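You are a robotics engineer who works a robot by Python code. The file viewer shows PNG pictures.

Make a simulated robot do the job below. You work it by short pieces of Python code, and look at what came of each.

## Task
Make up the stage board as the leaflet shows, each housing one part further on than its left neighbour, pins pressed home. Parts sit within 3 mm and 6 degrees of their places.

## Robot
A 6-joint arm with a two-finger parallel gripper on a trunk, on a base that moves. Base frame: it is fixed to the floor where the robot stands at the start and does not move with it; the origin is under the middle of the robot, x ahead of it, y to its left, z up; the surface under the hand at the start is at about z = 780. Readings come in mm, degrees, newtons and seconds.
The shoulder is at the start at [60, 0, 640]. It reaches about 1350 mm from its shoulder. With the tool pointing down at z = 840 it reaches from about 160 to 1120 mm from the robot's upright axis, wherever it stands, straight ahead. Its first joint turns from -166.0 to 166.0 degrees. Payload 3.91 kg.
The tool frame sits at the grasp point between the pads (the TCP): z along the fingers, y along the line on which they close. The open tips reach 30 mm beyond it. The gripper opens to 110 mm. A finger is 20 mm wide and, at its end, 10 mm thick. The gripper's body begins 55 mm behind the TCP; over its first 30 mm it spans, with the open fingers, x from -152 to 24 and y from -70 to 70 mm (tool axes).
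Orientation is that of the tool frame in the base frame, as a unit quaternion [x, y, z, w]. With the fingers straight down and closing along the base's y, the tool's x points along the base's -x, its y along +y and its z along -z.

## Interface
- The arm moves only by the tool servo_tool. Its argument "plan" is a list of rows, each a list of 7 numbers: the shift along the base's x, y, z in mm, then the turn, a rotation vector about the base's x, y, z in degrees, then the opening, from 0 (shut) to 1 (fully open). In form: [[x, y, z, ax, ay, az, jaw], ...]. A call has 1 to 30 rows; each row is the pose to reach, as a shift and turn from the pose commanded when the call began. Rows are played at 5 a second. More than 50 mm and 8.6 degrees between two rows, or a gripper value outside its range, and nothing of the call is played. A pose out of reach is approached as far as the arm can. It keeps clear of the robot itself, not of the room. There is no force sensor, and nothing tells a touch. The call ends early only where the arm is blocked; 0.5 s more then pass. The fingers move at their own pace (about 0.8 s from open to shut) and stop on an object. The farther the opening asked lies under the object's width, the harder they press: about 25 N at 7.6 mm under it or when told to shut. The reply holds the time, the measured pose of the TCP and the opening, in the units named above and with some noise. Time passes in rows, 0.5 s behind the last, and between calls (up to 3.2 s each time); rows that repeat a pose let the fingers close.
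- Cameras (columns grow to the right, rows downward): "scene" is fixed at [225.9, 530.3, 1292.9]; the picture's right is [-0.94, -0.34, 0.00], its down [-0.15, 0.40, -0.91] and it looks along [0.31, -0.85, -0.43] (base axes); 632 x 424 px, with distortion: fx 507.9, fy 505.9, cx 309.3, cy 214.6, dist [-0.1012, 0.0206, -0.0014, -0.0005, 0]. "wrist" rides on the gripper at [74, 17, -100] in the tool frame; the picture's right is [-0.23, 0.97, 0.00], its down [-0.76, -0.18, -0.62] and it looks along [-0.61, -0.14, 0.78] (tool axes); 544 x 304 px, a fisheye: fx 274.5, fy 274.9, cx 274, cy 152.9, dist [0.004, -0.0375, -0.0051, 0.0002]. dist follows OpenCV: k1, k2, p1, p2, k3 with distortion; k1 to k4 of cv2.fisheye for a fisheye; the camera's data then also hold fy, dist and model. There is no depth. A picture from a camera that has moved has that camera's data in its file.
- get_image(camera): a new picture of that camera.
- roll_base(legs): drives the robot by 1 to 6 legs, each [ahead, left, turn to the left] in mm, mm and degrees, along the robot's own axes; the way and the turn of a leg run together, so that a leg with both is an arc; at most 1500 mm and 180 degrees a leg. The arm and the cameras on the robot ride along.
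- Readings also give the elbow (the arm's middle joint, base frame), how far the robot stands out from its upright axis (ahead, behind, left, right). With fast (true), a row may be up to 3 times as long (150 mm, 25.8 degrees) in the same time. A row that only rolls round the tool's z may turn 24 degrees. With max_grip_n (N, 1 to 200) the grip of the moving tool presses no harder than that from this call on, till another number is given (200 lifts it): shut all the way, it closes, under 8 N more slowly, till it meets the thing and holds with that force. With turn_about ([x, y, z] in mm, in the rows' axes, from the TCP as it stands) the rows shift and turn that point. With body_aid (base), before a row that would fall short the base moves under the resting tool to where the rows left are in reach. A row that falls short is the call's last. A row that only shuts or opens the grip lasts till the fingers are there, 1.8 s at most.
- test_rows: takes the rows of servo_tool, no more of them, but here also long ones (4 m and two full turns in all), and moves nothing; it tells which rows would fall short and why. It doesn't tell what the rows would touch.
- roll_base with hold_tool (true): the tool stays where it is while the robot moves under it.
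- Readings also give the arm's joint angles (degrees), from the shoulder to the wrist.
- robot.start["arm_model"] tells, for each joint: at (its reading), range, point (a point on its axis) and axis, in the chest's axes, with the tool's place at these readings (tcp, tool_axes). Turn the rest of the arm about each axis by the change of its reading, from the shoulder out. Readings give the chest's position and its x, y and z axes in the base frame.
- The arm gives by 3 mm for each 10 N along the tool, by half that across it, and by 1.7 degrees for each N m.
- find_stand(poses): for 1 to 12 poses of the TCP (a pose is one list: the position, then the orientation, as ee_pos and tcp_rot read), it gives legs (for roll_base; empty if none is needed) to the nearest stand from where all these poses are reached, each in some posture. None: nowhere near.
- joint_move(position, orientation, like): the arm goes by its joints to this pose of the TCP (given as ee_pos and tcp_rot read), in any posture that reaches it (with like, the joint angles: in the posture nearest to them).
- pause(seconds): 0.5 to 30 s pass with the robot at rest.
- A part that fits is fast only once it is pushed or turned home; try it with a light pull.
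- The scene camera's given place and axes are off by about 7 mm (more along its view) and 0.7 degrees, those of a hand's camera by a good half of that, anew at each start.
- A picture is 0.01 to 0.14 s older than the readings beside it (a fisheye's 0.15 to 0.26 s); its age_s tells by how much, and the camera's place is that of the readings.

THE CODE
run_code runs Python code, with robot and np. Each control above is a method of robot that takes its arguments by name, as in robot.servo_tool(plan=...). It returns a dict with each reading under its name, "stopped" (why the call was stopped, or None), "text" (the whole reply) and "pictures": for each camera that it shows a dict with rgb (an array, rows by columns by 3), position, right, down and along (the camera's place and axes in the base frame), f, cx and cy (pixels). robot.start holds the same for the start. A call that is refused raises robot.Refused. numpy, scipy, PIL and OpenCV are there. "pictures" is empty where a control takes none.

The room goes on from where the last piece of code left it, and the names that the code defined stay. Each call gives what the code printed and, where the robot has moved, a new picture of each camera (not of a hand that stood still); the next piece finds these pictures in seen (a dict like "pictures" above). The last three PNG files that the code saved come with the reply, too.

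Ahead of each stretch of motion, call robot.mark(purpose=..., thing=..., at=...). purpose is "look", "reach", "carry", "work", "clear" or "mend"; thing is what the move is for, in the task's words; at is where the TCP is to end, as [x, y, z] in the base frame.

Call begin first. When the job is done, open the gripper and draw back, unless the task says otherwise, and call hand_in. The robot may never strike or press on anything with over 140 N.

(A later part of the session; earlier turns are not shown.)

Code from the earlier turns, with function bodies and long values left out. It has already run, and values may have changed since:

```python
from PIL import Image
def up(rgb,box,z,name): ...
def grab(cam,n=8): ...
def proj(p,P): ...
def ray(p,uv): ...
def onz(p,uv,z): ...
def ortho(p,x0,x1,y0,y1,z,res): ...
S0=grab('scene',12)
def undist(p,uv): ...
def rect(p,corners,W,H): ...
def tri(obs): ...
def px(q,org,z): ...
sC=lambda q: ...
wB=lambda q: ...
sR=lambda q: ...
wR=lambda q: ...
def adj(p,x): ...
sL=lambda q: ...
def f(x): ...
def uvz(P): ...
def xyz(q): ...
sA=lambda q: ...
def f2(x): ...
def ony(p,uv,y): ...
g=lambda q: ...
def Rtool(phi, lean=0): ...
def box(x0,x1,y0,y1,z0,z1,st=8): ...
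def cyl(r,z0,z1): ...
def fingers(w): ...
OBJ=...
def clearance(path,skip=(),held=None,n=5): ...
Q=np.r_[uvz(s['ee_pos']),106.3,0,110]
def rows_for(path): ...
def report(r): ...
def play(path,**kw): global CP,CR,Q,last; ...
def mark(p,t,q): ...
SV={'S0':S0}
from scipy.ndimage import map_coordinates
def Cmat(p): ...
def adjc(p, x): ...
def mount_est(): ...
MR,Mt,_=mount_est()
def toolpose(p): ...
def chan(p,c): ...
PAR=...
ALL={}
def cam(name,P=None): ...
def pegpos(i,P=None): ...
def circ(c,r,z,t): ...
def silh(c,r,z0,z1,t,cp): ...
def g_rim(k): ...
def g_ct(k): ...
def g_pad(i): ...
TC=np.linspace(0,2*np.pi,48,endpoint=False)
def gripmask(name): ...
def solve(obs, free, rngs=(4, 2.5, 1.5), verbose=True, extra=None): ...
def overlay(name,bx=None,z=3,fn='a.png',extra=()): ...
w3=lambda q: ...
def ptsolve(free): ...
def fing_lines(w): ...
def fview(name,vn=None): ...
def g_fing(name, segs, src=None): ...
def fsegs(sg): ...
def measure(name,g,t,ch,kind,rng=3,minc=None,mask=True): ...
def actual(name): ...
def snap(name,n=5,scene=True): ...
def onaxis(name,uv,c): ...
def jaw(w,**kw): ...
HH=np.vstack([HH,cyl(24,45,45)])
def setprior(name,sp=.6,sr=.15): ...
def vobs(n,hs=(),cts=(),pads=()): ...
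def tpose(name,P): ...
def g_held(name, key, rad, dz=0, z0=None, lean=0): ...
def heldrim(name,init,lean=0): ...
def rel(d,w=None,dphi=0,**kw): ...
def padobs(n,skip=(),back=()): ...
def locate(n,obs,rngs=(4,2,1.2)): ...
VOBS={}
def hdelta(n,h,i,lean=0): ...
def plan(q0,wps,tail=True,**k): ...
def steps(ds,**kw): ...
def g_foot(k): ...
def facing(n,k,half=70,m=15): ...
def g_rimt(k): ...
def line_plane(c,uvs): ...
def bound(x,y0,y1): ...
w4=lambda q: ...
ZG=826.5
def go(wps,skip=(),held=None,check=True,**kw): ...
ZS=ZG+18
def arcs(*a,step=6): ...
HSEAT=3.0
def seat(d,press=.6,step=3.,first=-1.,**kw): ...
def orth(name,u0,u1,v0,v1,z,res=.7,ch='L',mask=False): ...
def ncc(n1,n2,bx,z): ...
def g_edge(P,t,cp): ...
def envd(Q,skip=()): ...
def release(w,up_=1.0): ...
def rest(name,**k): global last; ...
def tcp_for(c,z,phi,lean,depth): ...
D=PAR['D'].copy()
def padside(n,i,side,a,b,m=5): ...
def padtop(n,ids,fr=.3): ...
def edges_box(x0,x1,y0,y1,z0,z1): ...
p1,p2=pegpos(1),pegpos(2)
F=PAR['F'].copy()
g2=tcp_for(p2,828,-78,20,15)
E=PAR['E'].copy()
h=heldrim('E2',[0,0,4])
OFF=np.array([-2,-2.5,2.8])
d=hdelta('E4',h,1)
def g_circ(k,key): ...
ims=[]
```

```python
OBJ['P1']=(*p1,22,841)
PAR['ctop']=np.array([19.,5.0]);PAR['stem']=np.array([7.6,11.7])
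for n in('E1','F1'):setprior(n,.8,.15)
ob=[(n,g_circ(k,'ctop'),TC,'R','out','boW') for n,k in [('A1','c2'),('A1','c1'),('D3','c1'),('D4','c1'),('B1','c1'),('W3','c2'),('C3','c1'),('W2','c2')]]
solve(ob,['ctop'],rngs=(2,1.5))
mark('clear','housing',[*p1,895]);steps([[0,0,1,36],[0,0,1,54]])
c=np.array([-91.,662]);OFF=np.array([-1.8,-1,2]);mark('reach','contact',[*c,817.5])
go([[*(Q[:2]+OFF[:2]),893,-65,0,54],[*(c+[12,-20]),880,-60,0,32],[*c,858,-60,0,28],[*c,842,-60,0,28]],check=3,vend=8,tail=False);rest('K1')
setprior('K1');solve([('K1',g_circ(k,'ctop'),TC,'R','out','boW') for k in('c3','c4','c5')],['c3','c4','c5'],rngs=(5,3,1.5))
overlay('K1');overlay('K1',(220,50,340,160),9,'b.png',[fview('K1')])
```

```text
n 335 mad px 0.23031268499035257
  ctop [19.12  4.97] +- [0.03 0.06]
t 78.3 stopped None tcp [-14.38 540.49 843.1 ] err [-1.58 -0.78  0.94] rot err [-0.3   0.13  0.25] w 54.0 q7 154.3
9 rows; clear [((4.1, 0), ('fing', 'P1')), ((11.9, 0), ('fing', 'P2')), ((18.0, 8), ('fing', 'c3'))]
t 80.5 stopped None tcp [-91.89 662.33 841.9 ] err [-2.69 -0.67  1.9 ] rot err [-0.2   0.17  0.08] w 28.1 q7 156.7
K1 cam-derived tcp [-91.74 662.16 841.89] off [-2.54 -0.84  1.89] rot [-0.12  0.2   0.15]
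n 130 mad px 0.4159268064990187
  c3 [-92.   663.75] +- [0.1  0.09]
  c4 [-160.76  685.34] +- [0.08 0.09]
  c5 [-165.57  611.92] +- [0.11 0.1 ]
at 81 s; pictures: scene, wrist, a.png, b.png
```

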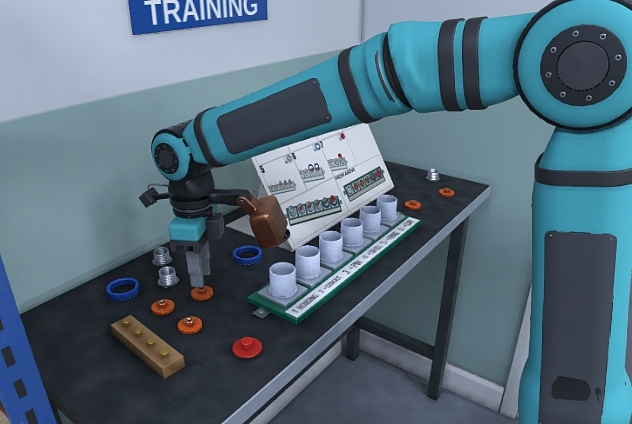

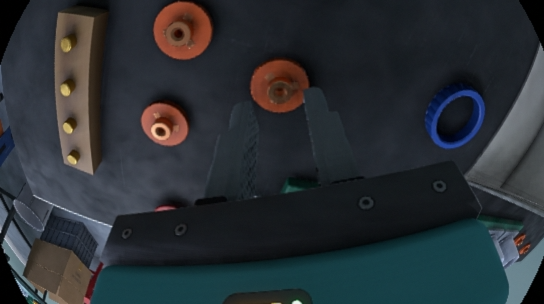

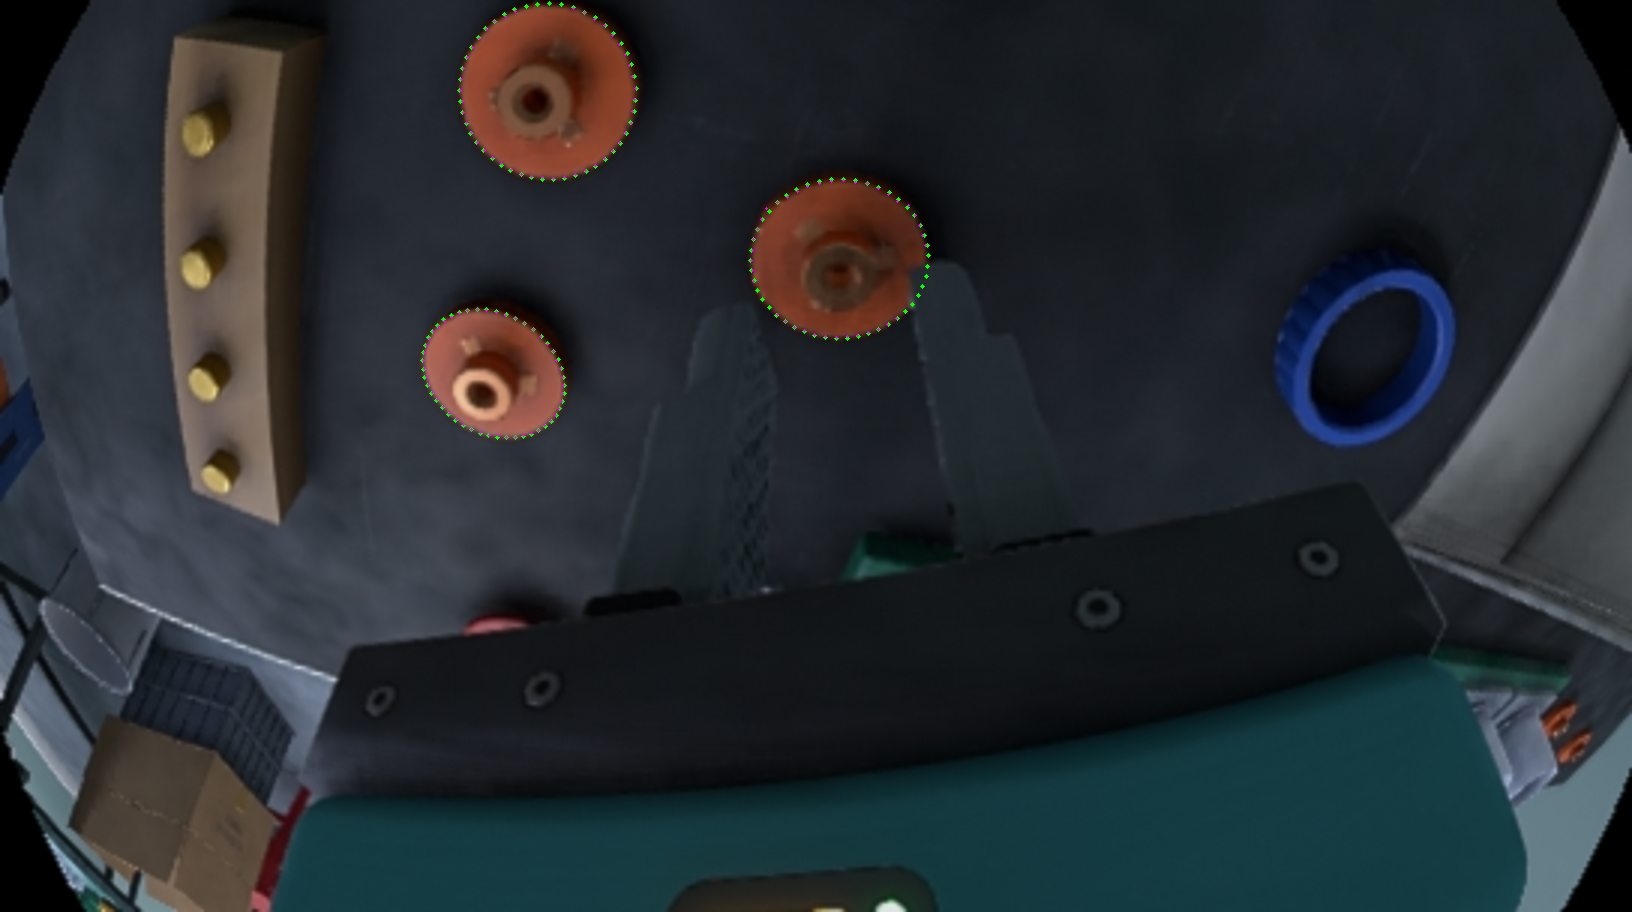

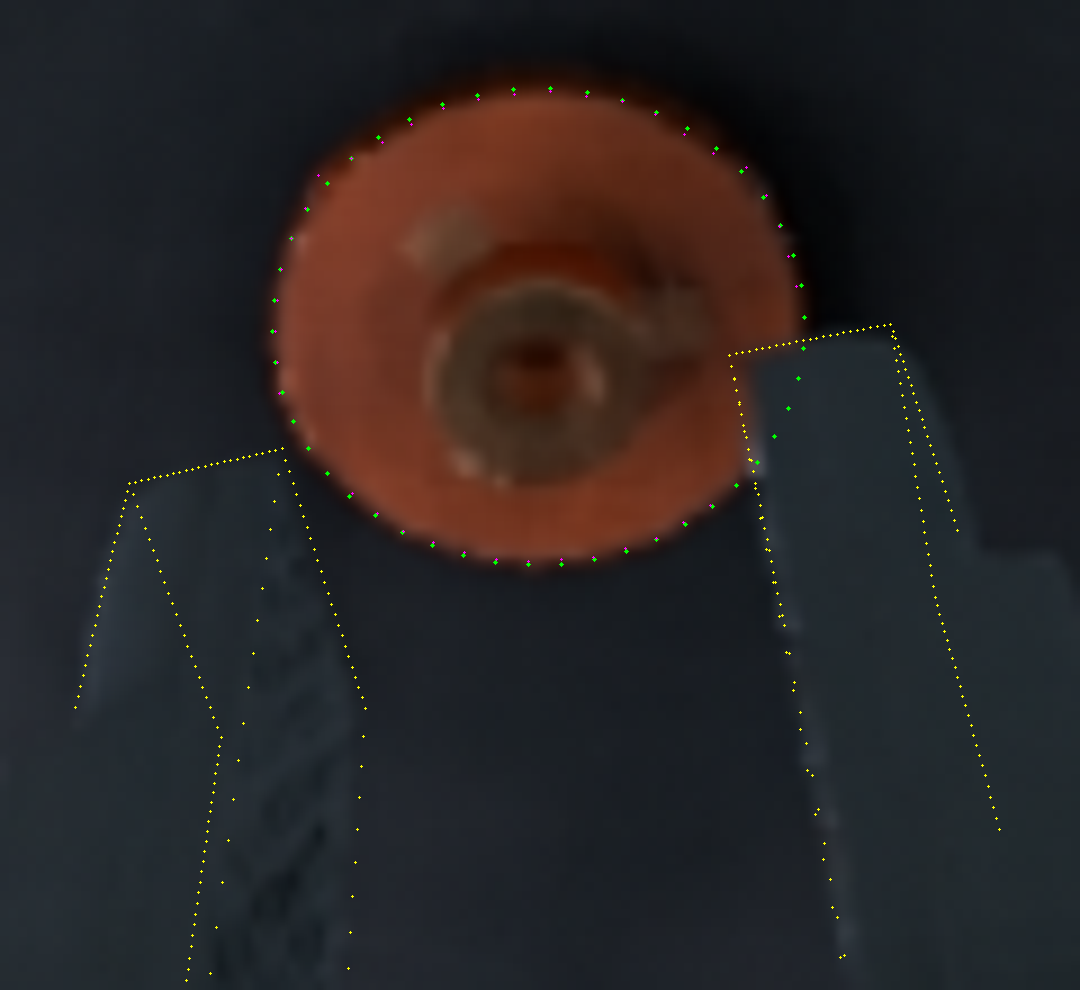

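```python
locate('K1',[('K1',g_circ(k,'ctop'),TC,'R','out','boW') for k in('c3','c4','c5')])
o,R=actual('K1');c=PAR['c3'];ZK=818.0
for k in('c3','c4','c5'):OBJ[k]=(*PAR[k],20,793)
d=np.r_[c,ZK]-(o+np.r_[(R@[0,0,27])[:2],0]);print(d)
seat(np.r_[d[:2]*.85,d[2]],press=0,step=8,first=-5);jaw(9);snap('K2')
def heldct(name,init,t=None,key='hc',rng=(4,2,1.2)):
    PAR[key]=np.array(init,float);solve([(name,g_held(name,key,lambda P:P['ctop'][0]),arcs((25,165),(255,285),step=5) if t is None else t,'R','out','boW',False)],[key],rngs=rng,verbose=False)
    e=solve.out[0];print(name,'held disc in tool',PAR[key],'n',len(e),'mad %.2f'%(np.median(abs(e))*1.48));return PAR[key].copy()
hc=heldct('K2',[0,0,31.8]);overlay('K2',(220,50,340,160),9,'b.png',[fview('K2')])
```

```text
K1 n 129 mad 0.33 tcp [-91.67 662.41 842.47] off [-2.47 -0.59  2.47] vs read [0.17 0.27 0.47] rot [-0.16  0.21  0.1 ]
[ -0.23   1.4  -24.47]
t 82.1 stopped None tcp [-91.23 662.21 817.1 ] err [-1.83 -1.98  1.57] rot err [-0.3   0.12  0.08] w 28.1 q7 156.6
t 83.0 stopped None tcp [-91.26 662.31 817.2 ] err [-1.86 -1.89  1.67] rot err [-0.3   0.12  0.08] w 15.1 q7 156.7
K2 cam-derived tcp [-92.32 662.96 816.47] off [-2.92 -1.23  0.93] rot [-0.32  0.15  0.06]
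K2 held disc in tool [ 5.28  0.27 20.54] n 17 mad 0.33
at 83 s; pictures: scene, wrist, b.png
```

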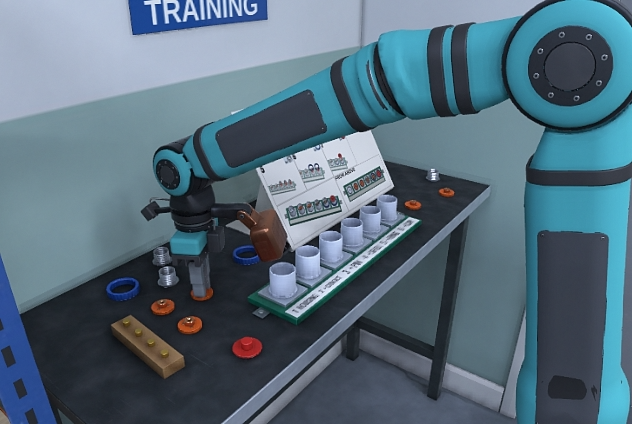

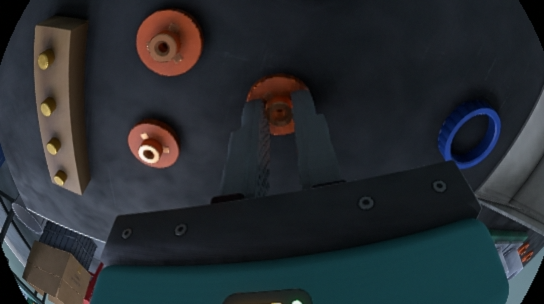

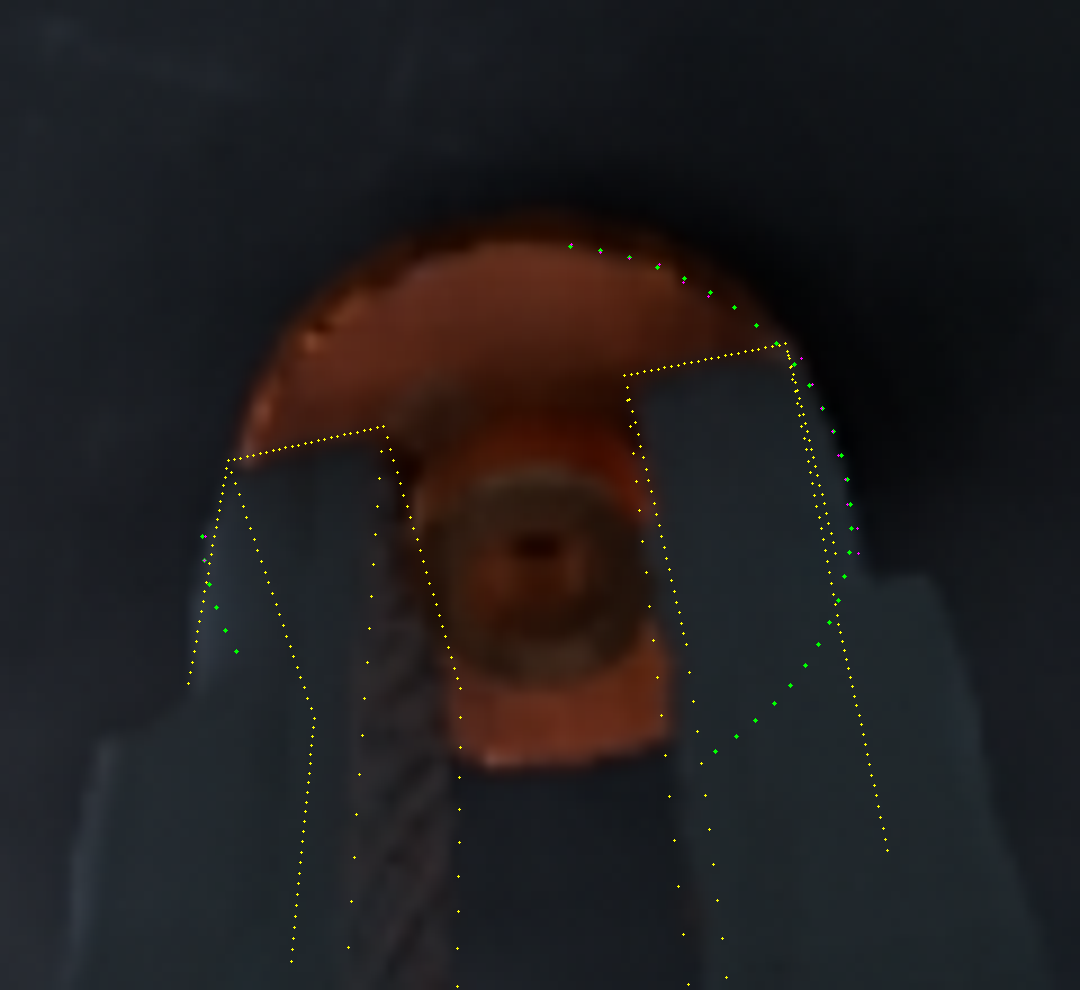

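```python
def heldct(name,init,t=None,key='hc',rng=(4,2,1.2)):
    PAR[key]=np.array(init,float);solve([(name,g_held(name,key,lambda P:P['ctop'][0]),arcs((122,240),(-16,12),step=4) if t is None else t,'R','out','boW',False)],[key],rngs=rng,verbose=False)
    e=solve.out[0];print(name,'held disc in tool',PAR[key],'n',len(e),'mad %.2f'%(np.median(abs(e))*1.48));return PAR[key].copy()
locate('K2',[('K2',g_circ(k,'ctop'),TC,'R','out','boW') for k in('c4','c5')]);o,R=actual('K2');print('expected',R.T@(np.r_[PAR['c3'],PAR['zt'][0]+PAR['ctop'][1]]-o))
hc=heldct('K2',[0,0,31.]);overlay('K2',(220,50,340,160),9,'b.png')
# radial profile of the housing's rim in the top-down views
for n,k,cc in [('D1','D',D),('F1','F',F)]:
    PAR['T']=np.array(cc);PAR['Tz']=np.zeros(1);solve([(n,g_rim('T'),TC,'L','ridge',None)],['T','Tz'],verbose=False)
    rr=np.arange(17,25,.25);pr=[]
    for r_ in rr:
        uv=proj(cam(n),xyz(circ(PAR['T'],r_,822.2+PAR['Tz'][0],TC)[0]));pr.append(map_coordinates(chan(ALL[n],'L'),[uv[:,1],uv[:,0]],order=3).mean())
    print(n,PAR['Tz'],dict(zip(rr.tolist(),np.round(pr).astype(int).tolist())))
```

```text
K2 n 96 mad 0.35 tcp [-91.47 663.12 817.65] off [-2.07 -1.08  2.12] vs read [-0.22  0.81  0.45] rot [-0.15  0.2   0.08]
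expected [ 0.83 -0.01 31.5 ]
K2 held disc in tool [ 0.86 -0.45 30.91] n 33 mad 0.21
D1 [1.8] {17.0: 66, 17.25: 70, 17.5: 73, 17.75: 76, 18.0: 80, 18.25: 83, 18.5: 85, 18.75: 86, 19.0: 88, 19.25: 92, 19.5: 98, 19.75: 107, 20.0: 118, 20.25: 129, 20.5: 137, 20.75: 138, 21.0: 131, 21.25: 115, 21.5: 93, 21.75: 70, 22.0: 48, 22.25: 33, 22.5: 24, 22.75: 20, 23.0: 21, 23.25: 22, 23.5: 23, 23.75: 24, 24.0: 24, 24.25: 24, 24.5: 24, 24.75: 25}
F1 [0.14] {17.0: 58, 17.25: 62, 17.5: 67, 17.75: 71, 18.0: 74, 18.25: 76, 18.5: 77, 18.75: 77, 19.0: 78, 19.25: 81, 19.5: 88, 19.75: 99, 20.0: 112, 20.25: 124, 20.5: 133, 20.75: 134, 21.0: 127, 21.25: 112, 21.5: 91, 21.75: 67, 22.0: 46, 22.25: 31, 22.5: 22, 22.75: 20, 23.0: 21, 23.25: 22, 23.5: 23, 23.75: 24, 24.0: 24, 24.25: 24, 24.5: 24, 24.75: 25}
at 83 s; pictures: b.png
```

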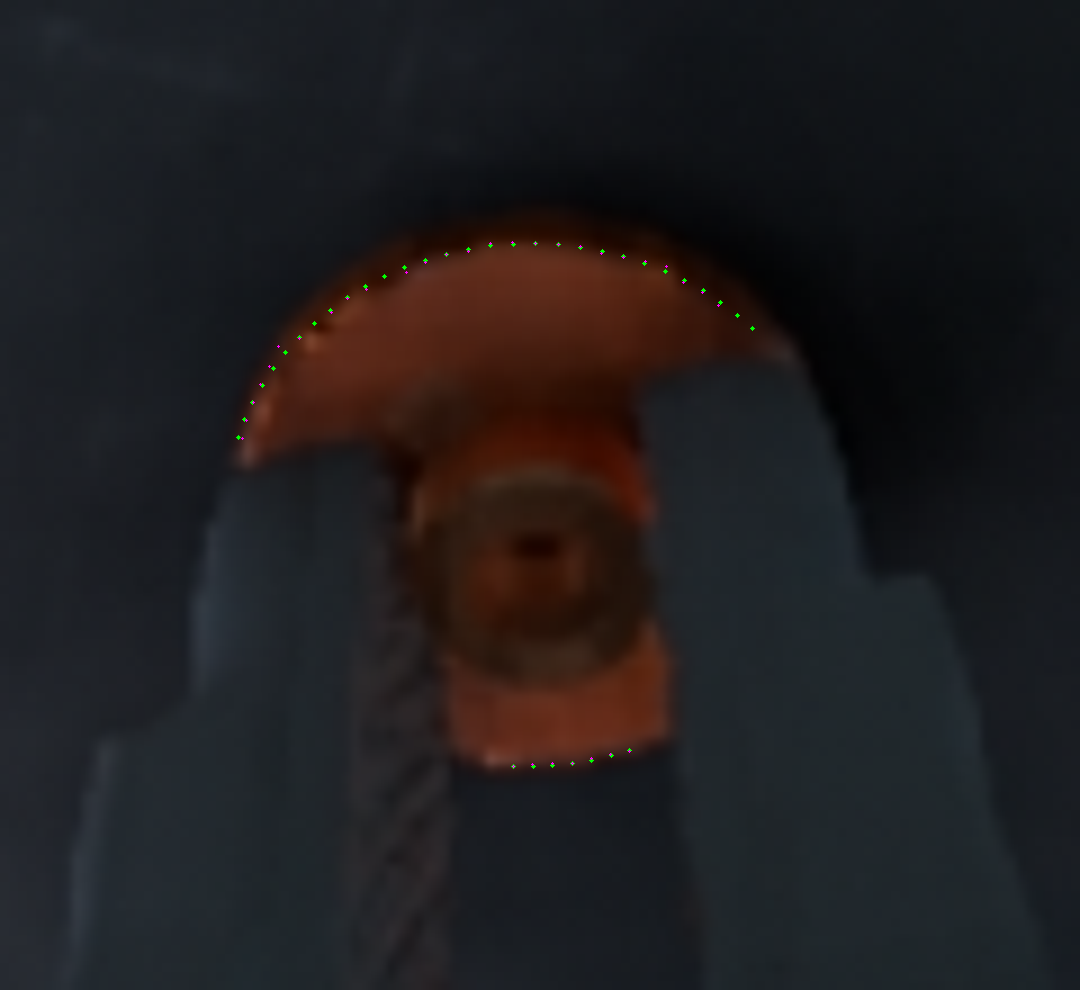

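```python
for i in range(1,7):
    if i!=3: PAR['P%d'%i]=pegpos(i).copy()
    PAR['P%dz'%i]=np.array([18.2])
ZRIM=PAR['zt'][0]+PAR['hs'][1]+18.2;print(ZRIM)
def along(h,z):
    c=Mt+MR@PAR['cw'][:3];return c+(h-c)*(z-c[2])/(h[2]-c[2])
hc=along(hc,31.3);print(hc)
def nearrim(n,i,half=65,m=27): return (n,g_rim('P%d'%i),facing(n,'P%d'%i,half,m),'L','ridge',None)
def findhouse(n,i,half=60):
    k='P%d'%i;old=PAR[k].copy();solve([nearrim(n,i,half)],[k],rngs=(3,2,1.2),verbose=False);e=solve.out[0]
    print(k,'off peg',PAR[k]-pegpos(i),'change',PAR[k]-old,'n',len(e),'mad %.2f'%(np.median(abs(e))*1.48))
def cdelta(n,h,tg):
    o,R=actual(n);d=np.array(tg)-(o+R@h);print('delta',d);return d
HC=np.vstack([cyl(19,31,31),cyl(19,38,38)])
del OBJ['c3'];OFF=np.array([-1.9,-1.3,2.3]);ZH=ZRIM+31.3+11.5
mark('carry','contact',[*p2,ZRIM+31])
go([[*c,875,-60,0,9],[*(p2+[-45,35]),ZH+14,-60,0,9],[*p2,ZH+9,-60,0,9],[*p2,ZH,-60,0,9]],held=HC,check=-1,vend=8,tail=False,blend=18);rest('K3')
locate('K3',padtop('K3',[1,2,3,4],.22));findhouse('K3',2);overlay('K3',(130,20,460,190),5,'a.png');print(along(heldct('K3',hc),31.3))
d=cdelta('K3',hc,[*PAR['P2'],ZRIM]);overlay('K3',(220,50,340,160),9,'b.png')
```

```text
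840.3681304886115
[ 0.64 -0.49 31.3 ]
10 rows; clear [((4.2, 9), ('held', 'P2')), ((11.2, 0), ('held', 'table')), ((12.2, 9), ('fing', 'P2'))]
t 85.5 stopped None tcp [ 56.38 542.22 884.5 ] err [-3.23 -0.57  3.63] rot err [-0.3   0.12  0.08] w 15.1 q7 141.0
K3 cam-derived tcp [ 56.25 542.65 884.02] off [-3.36 -0.14  3.15] rot [-0.16  0.26  0.15]
K3 n 53 mad 0.27 tcp [ 57.34 543.1  884.33] off [-2.28  0.32  3.46] vs read [ 0.99  0.79 -0.27] rot [-0.17  0.17 -0.06]
P2 off peg [-1.23  0.06] change [-1.23  0.06] n 21 mad 0.52
K3 held disc in tool [ 2.52  0.62 31.61] n 36 mad 0.33
[ 2.7   0.66 31.3 ]
delta [ -0.02  -1.78 -12.66]
at 86 s; pictures: scene, wrist, a.png, b.png
```

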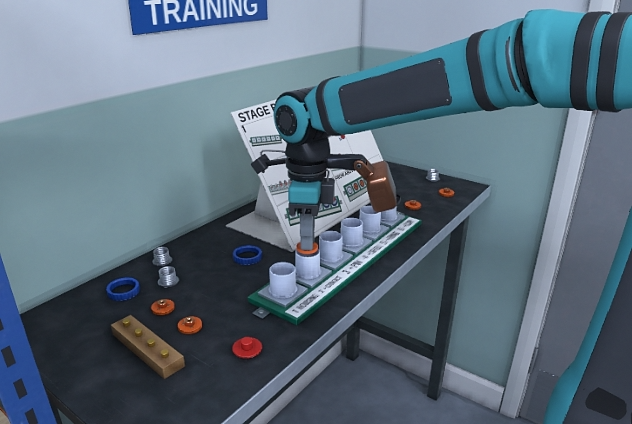

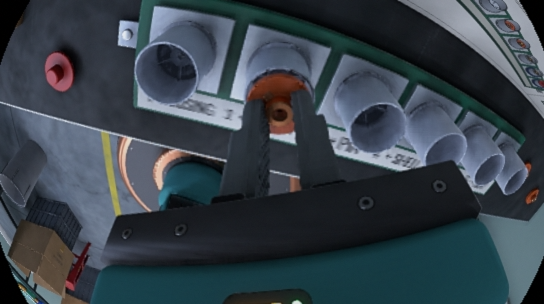

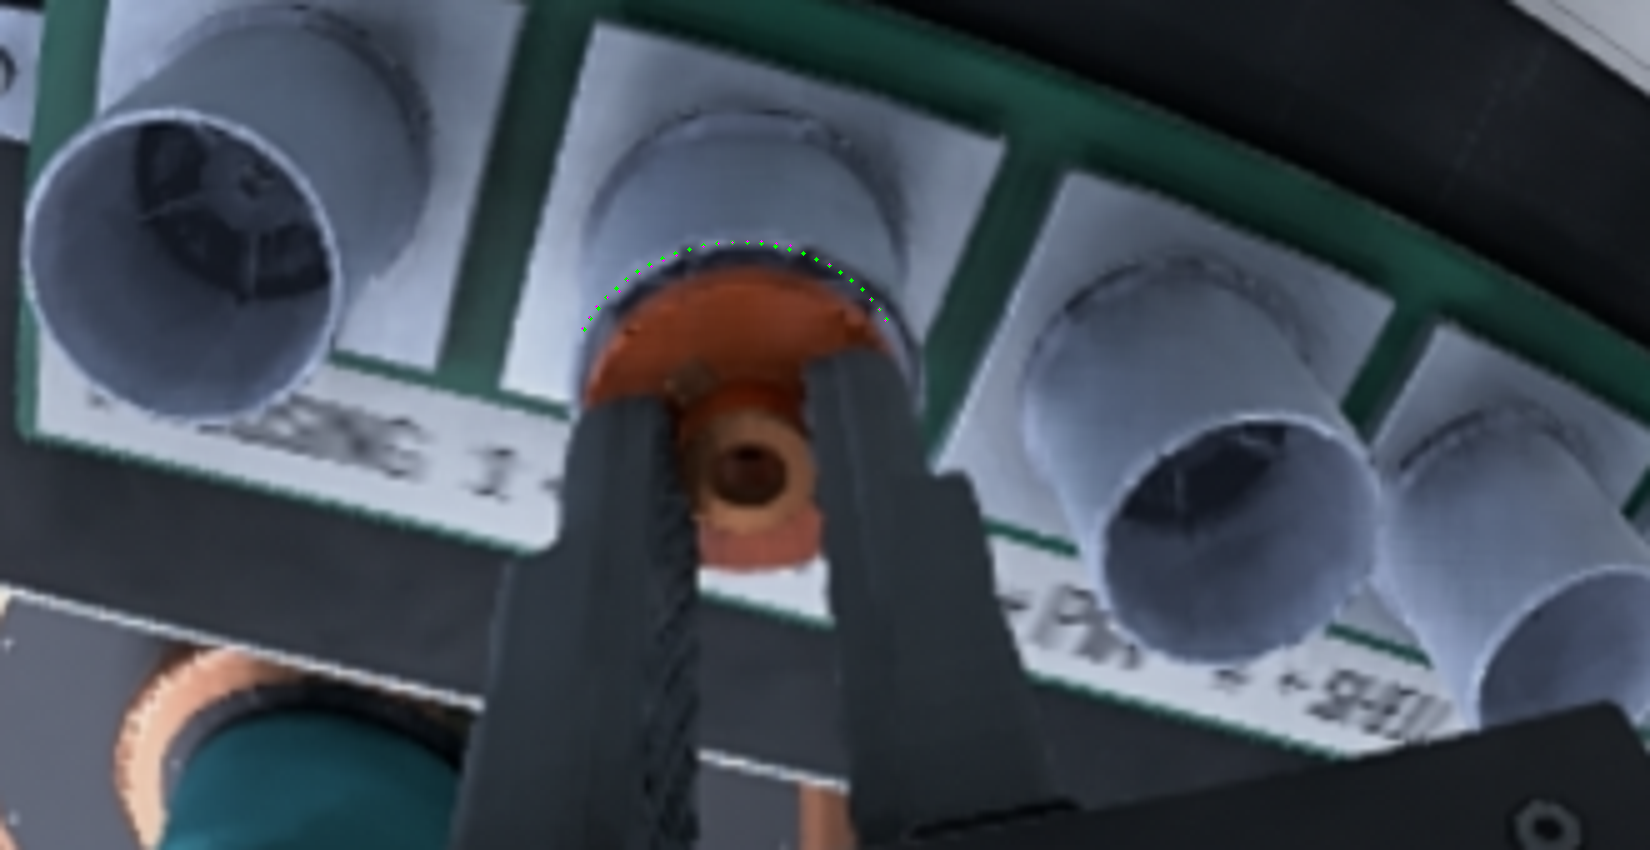

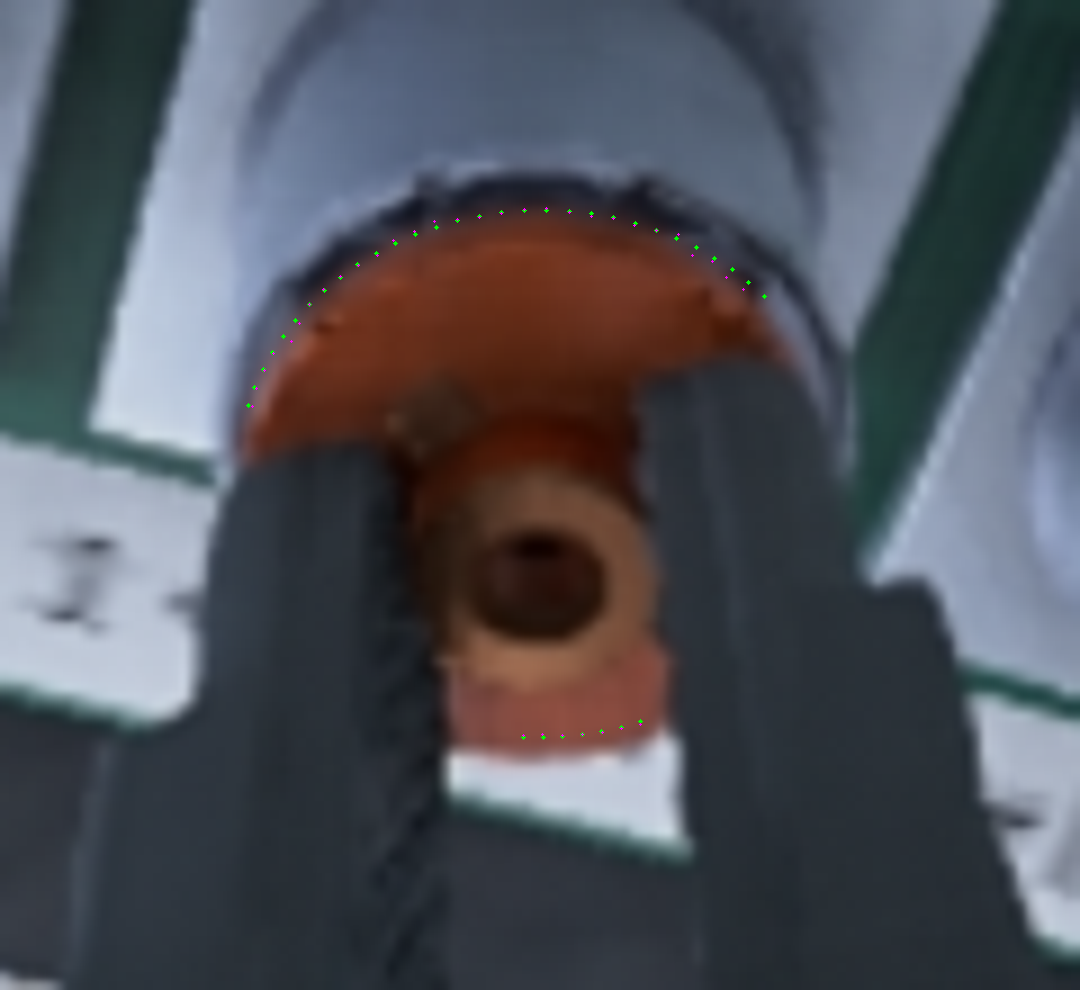

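```python
_m2=measure
def measure(name,g,t,ch,kind,rng=3,minc=None,mask=True):
    if kind!='ridge2': return _m2(name,g,t,ch,kind,rng,minc,mask)
    t,m,N=_m2(name,g,t,ch,'ridge',rng,minc,mask)
    if len(t)==0: return t,m,N
    f_=lambda o:map_coordinates(chan(ALL[name],ch),[(m+o*N)[:,1],(m+o*N)[:,0]],order=1,mode='nearest')
    c0=f_(0);ok=(c0-np.maximum(f_(2.2),f_(3))>9)&(c0-np.maximum(f_(-2.2),f_(-3))>9);return t[ok],m[ok],N[ok]
TC2=np.linspace(0,2*np.pi,72,endpoint=False)
HV={1:['K3'],2:['E3','E4'],3:['A4','A5','C3','C4','F3','F4','E3','K3','D3'],4:['C3','C4','D3','D4','F3','F4','E3','K3'],5:['D3','D4','E3','K3']}
for i,vs in HV.items():
    k='P%d'%i;res_=[]
    for n in vs:
        PAR[k]=pegpos(i).copy();solve([(n,g_rim(k),TC2,'L','ridge2',None)],[k],rngs=(3,2,1.2),verbose=False);e=solve.out[0]
        print(k,n,PAR[k]-pegpos(i),len(e),'%.2f'%(np.median(abs(e))*1.48))
    PAR[k]=pegpos(i).copy();solve([(n,g_rim(k),TC2,'L','ridge2',None) for n in vs],[k],rngs=(3,2,1.2),verbose=False);print('==',k,PAR[k]-pegpos(i))
solve.obs=[];overlay('K3',(220,50,340,160),9,'b.png',[circ(PAR['P2'],r_,ZRIM,TC2)[0] for r_ in(20,21.6)])
d=cdelta('K3',hc,[*PAR['P2'],ZRIM])
```

```text
P1 K3 [-0.72 -1.08] 51 0.24
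== P1 [-0.72 -1.08]
P2 E3 [0.06 0.34] 19 0.08
P2 E4 [0.01 0.46] 21 0.13
== P2 [0.03 0.41]
P3 A4 [-0.37  0.64] 36 0.23
P3 A5 [-0.3   0.55] 41 0.21
P3 C3 [-0.49  0.64] 40 0.10
P3 C4 [-0.79  0.54] 47 0.11
P3 F3 [-0.04  0.59] 47 0.16
P3 F4 [-0.07  0.59] 42 0.23
P3 E3 [0.21 0.38] 32 0.10
P3 K3 [-0.19  0.14] 33 0.23
P3 D3 [-1.03  0.35] 41 0.10
== P3 [-0.21  0.49]
P4 C3 [-0.46 -0.31] 48 0.25
P4 C4 [-0.78 -0.47] 52 0.11
P4 D3 [-0.86 -0.32] 60 0.12
P4 D4 [-0.91 -0.41] 59 0.10
P4 F3 [-0.03 -0.56] 45 0.12
P4 F4 [ 0.16 -0.57] 48 0.26
P4 E3 [ 0.1  -0.75] 50 0.10
P4 K3 [ 0.02 -0.83] 38 0.28
== P4 [-0.55 -0.46]
P5 D3 [0.29 0.73] 55 0.24
P5 D4 [0.26 0.63] 55 0.11
P5 E3 [1.05 0.3 ] 9 0.08
P5 K3 [ 1.45 -0.2 ] 41 0.13
== P5 [0.3  0.64]
delta [  1.24  -1.42 -12.66]
at 86 s; pictures: b.png
```

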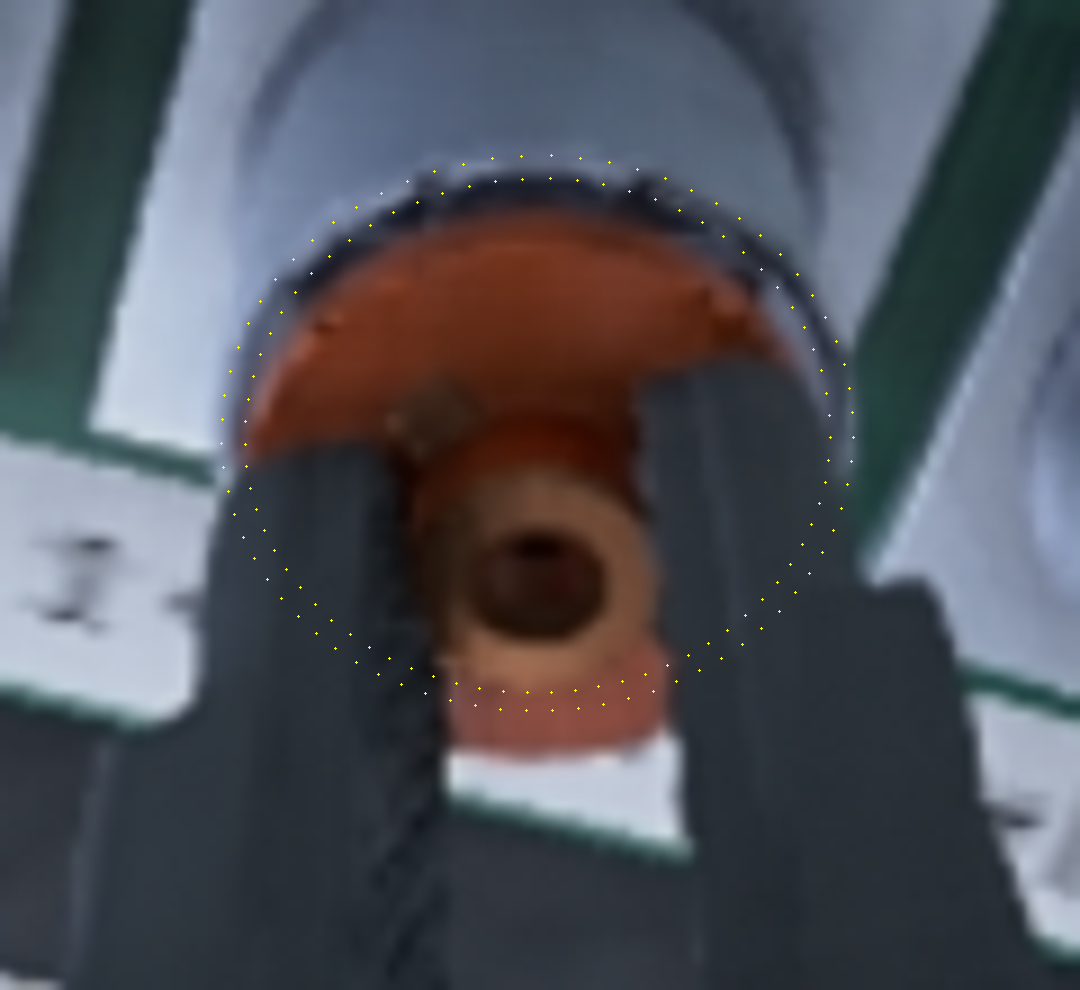

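```python
PAR['Pz']=np.array([18.2])
def g_P(i): return lambda P,t,cp:circ(P['P%d'%i],P['hs'][0],P['zt'][0]+P['hs'][1]+P['Pz'][0],t)
def rims(n,ids): return [(n,g_P(i),TC2,'L','ridge2',None) for i in ids]
vs=['A4','C3','D3','F3','F4','E3','E4','K3'];ob=[]
for n in vs: ob+=VOBS[n]+rims(n,[i for i in HV if n in HV[i]])
solve(ob,['P1','P2','P3','P4','P5','Pz']+['d'+n for n in vs],rngs=(1.5,1.2),verbose=False)
for i in range(1,6):print(i,PAR['P%d'%i]-pegpos(i))
ZRIM=PAR['zt'][0]+PAR['hs'][1]+PAR['Pz'][0];print(ZRIM)
PAR['P6']=pegpos(6)+[-.16,.4]
d=cdelta('K3',hc,[*PAR['P2'],ZRIM])
steps([[.8*d[0],.8*d[1],-2.],[.8*d[0],.8*d[1],d[2]+8.4]]);rest('K4')
locate('K4',padtop('K4',[1,2,3,4],.22)+rims('K4',[1,3,4]));d=cdelta('K4',hc,[*PAR['P2'],ZRIM])
solve.obs=[];overlay('K4',(220,50,340,160),9,'b.png',[circ(PAR['P2'],r_,ZRIM,TC2)[0] for r_ in(20,21.6)])
```

```text
1 [-0.4  -0.92]
2 [-0.25  0.62]
3 [-0.27  0.66]
4 [-0.45 -0.37]
5 [0.45 0.63]
840.8183701264759
delta [  0.75  -1.31 -12.14]
t 86.7 stopped None tcp [ 58.48 542.52 878.8 ] err [-1.74  0.78  1.68] rot err [-0.2   0.17  0.08] w 15.1 q7 140.9
K4 cam-derived tcp [ 58.26 540.53 879.8 ] off [-1.96 -1.21  2.67] rot [-0.21  0.2   0.12]
K4 n 170 mad 0.24 tcp [ 58.37 541.43 880.52] off [-1.85 -0.31  3.39] vs read [-0.05 -0.96  1.72] rot [-0.28  0.22  0.01]
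delta [-0.04  0.52 -8.4 ]
at 87 s; pictures: scene, wrist, b.png
```

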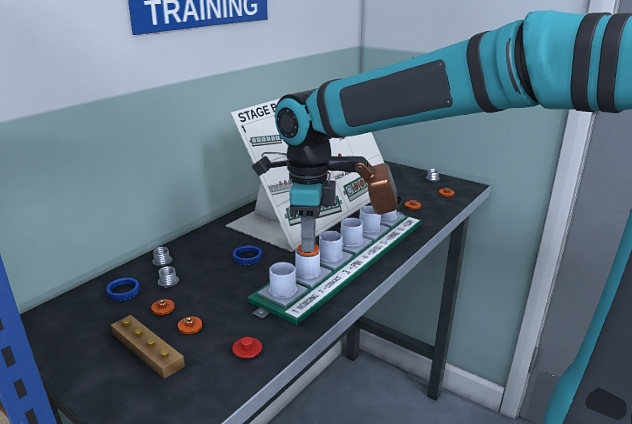

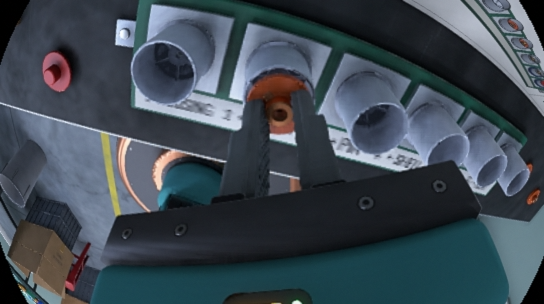

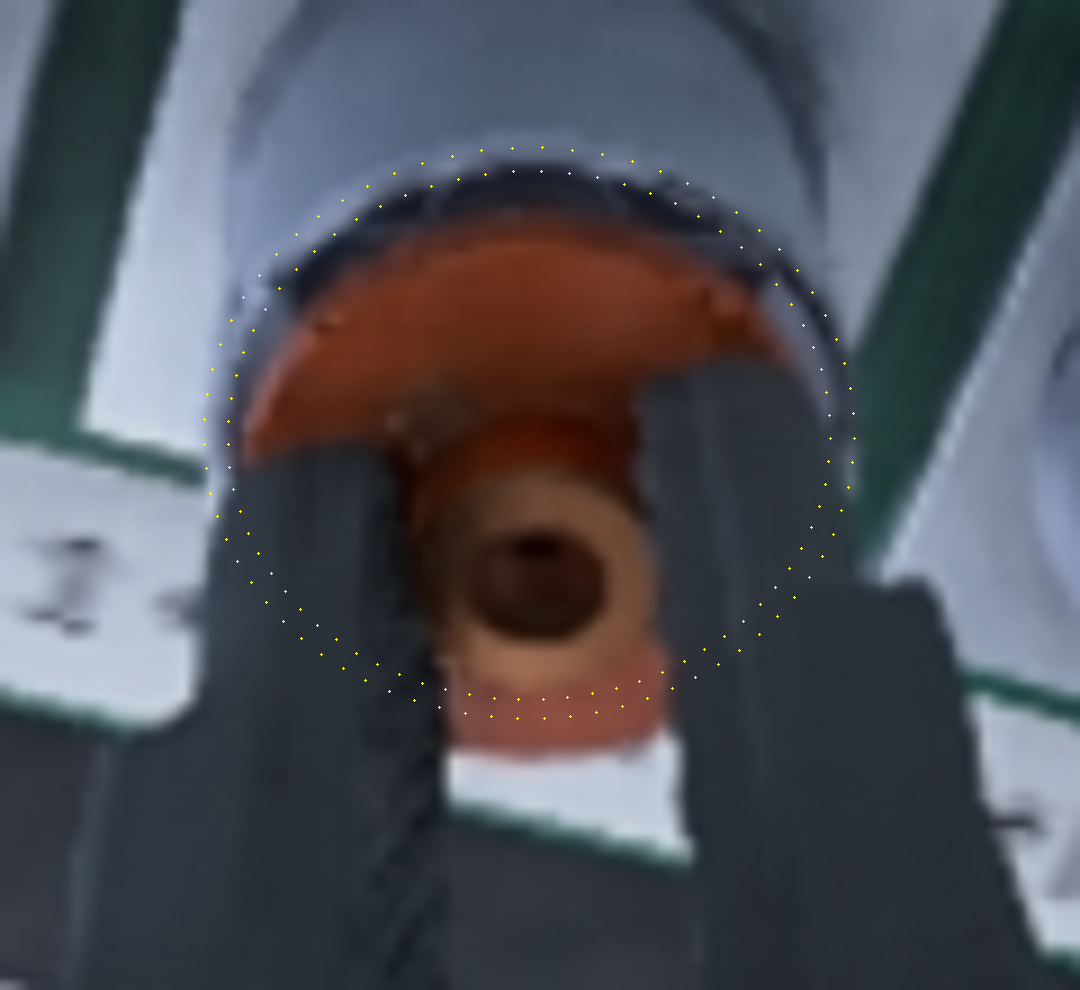

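```python
seat(np.array([-.1,.35,d[2]]),press=-.1,step=2.2,first=-.6);snap('K5')
locate('K5',padtop('K5',[1,2,3,4],.22)+rims('K5',[1,3,4]));d=cdelta('K5',hc,[*PAR['P2'],ZRIM])
solve.obs=[];overlay('K5',(220,50,340,160),9,'b.png',[circ(PAR['P2'],r_,ZRIM,TC2)[0] for r_ in(20,21.6)]);up(SV['K5']['rgb'],(280,225,340,290),12,'a.png')
```

```text
t 88.5 stopped None tcp [ 57.75 540.74 872.  ] err [-2.37 -1.35  3.18] rot err [-0.35  0.23 -0.03] w 15.1 q7 140.9
K5 cam-derived tcp [ 57.2  541.51 872.69] off [-2.92 -0.58  3.87] rot [-0.36  0.2   0.07]
K5 n 168 mad 0.22 tcp [ 57.56 541.64 872.69] off [-2.56 -0.45  3.86] vs read [-0.2   0.9   0.69] rot [-0.33  0.3   0.01]
delta [ 0.81  0.33 -0.57]
at 89 s; pictures: scene, wrist, b.png, a.png
```

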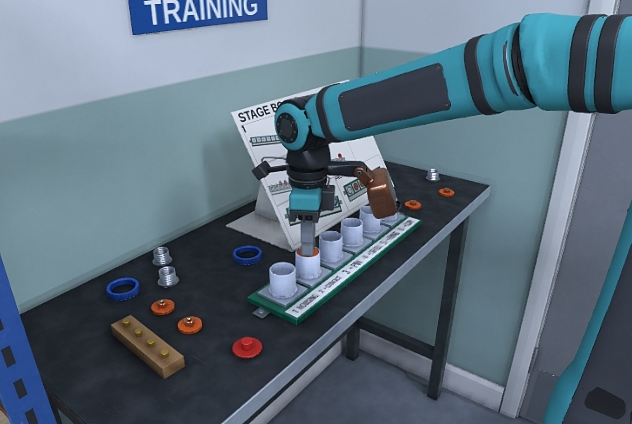

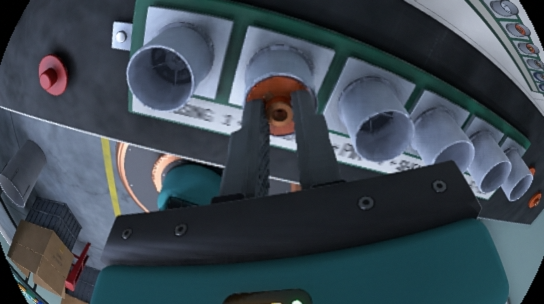

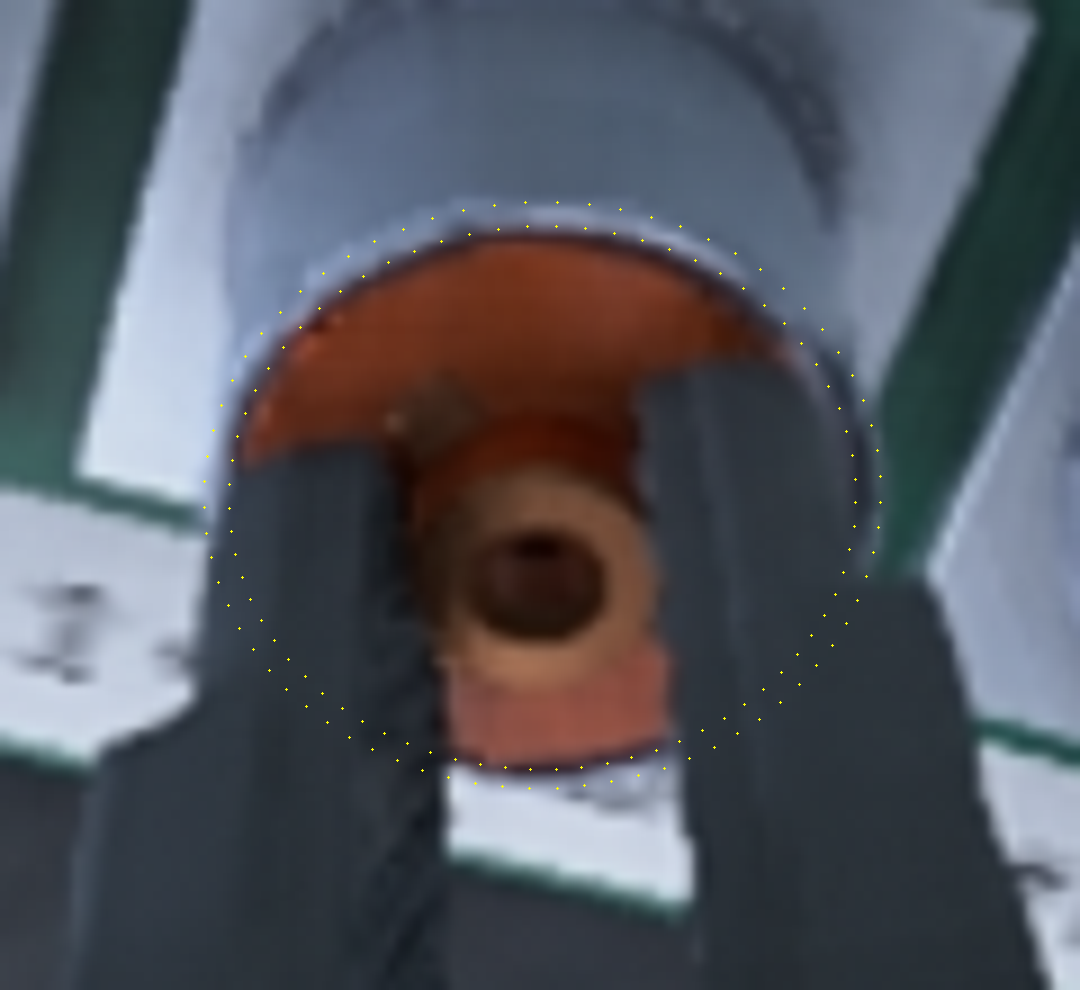

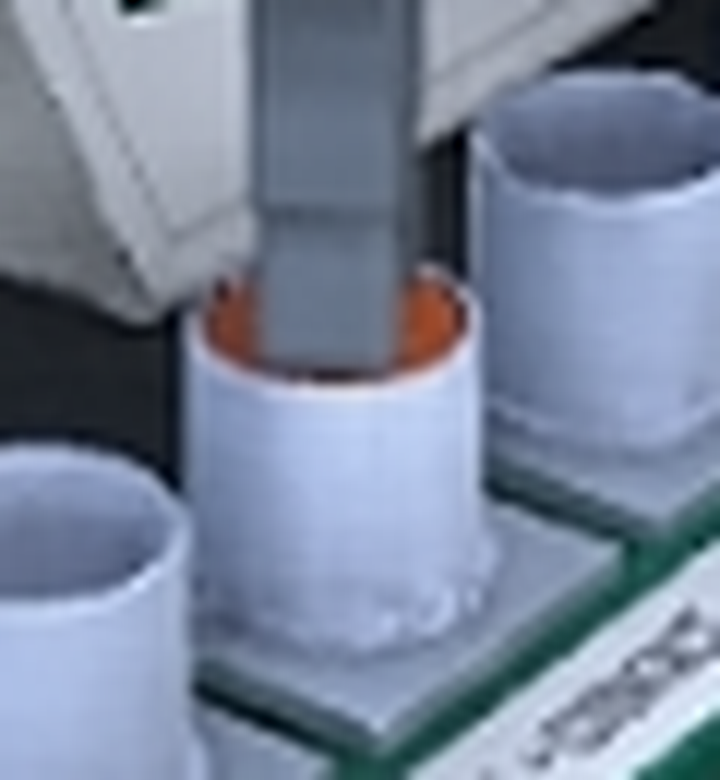

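```python
mark('clear','contact',[*p2,885]);jaw(24);snap('K6')
up(ALL['K6']['rgb'],(220,50,340,160),9,'b.png')
```

```text
t 89.1 stopped None tcp [ 59.09 540.09 871.1 ] err [-1.03 -2.    2.28] rot err [-0.21 -0.09 -0.03] w 24.1 q7 141.2
K6 cam-derived tcp [ 58.29 540.78 872.25] off [-1.83 -1.31  3.42] rot [-0.15 -0.13 -0.01]
at 89 s; pictures: scene, wrist, b.png
```

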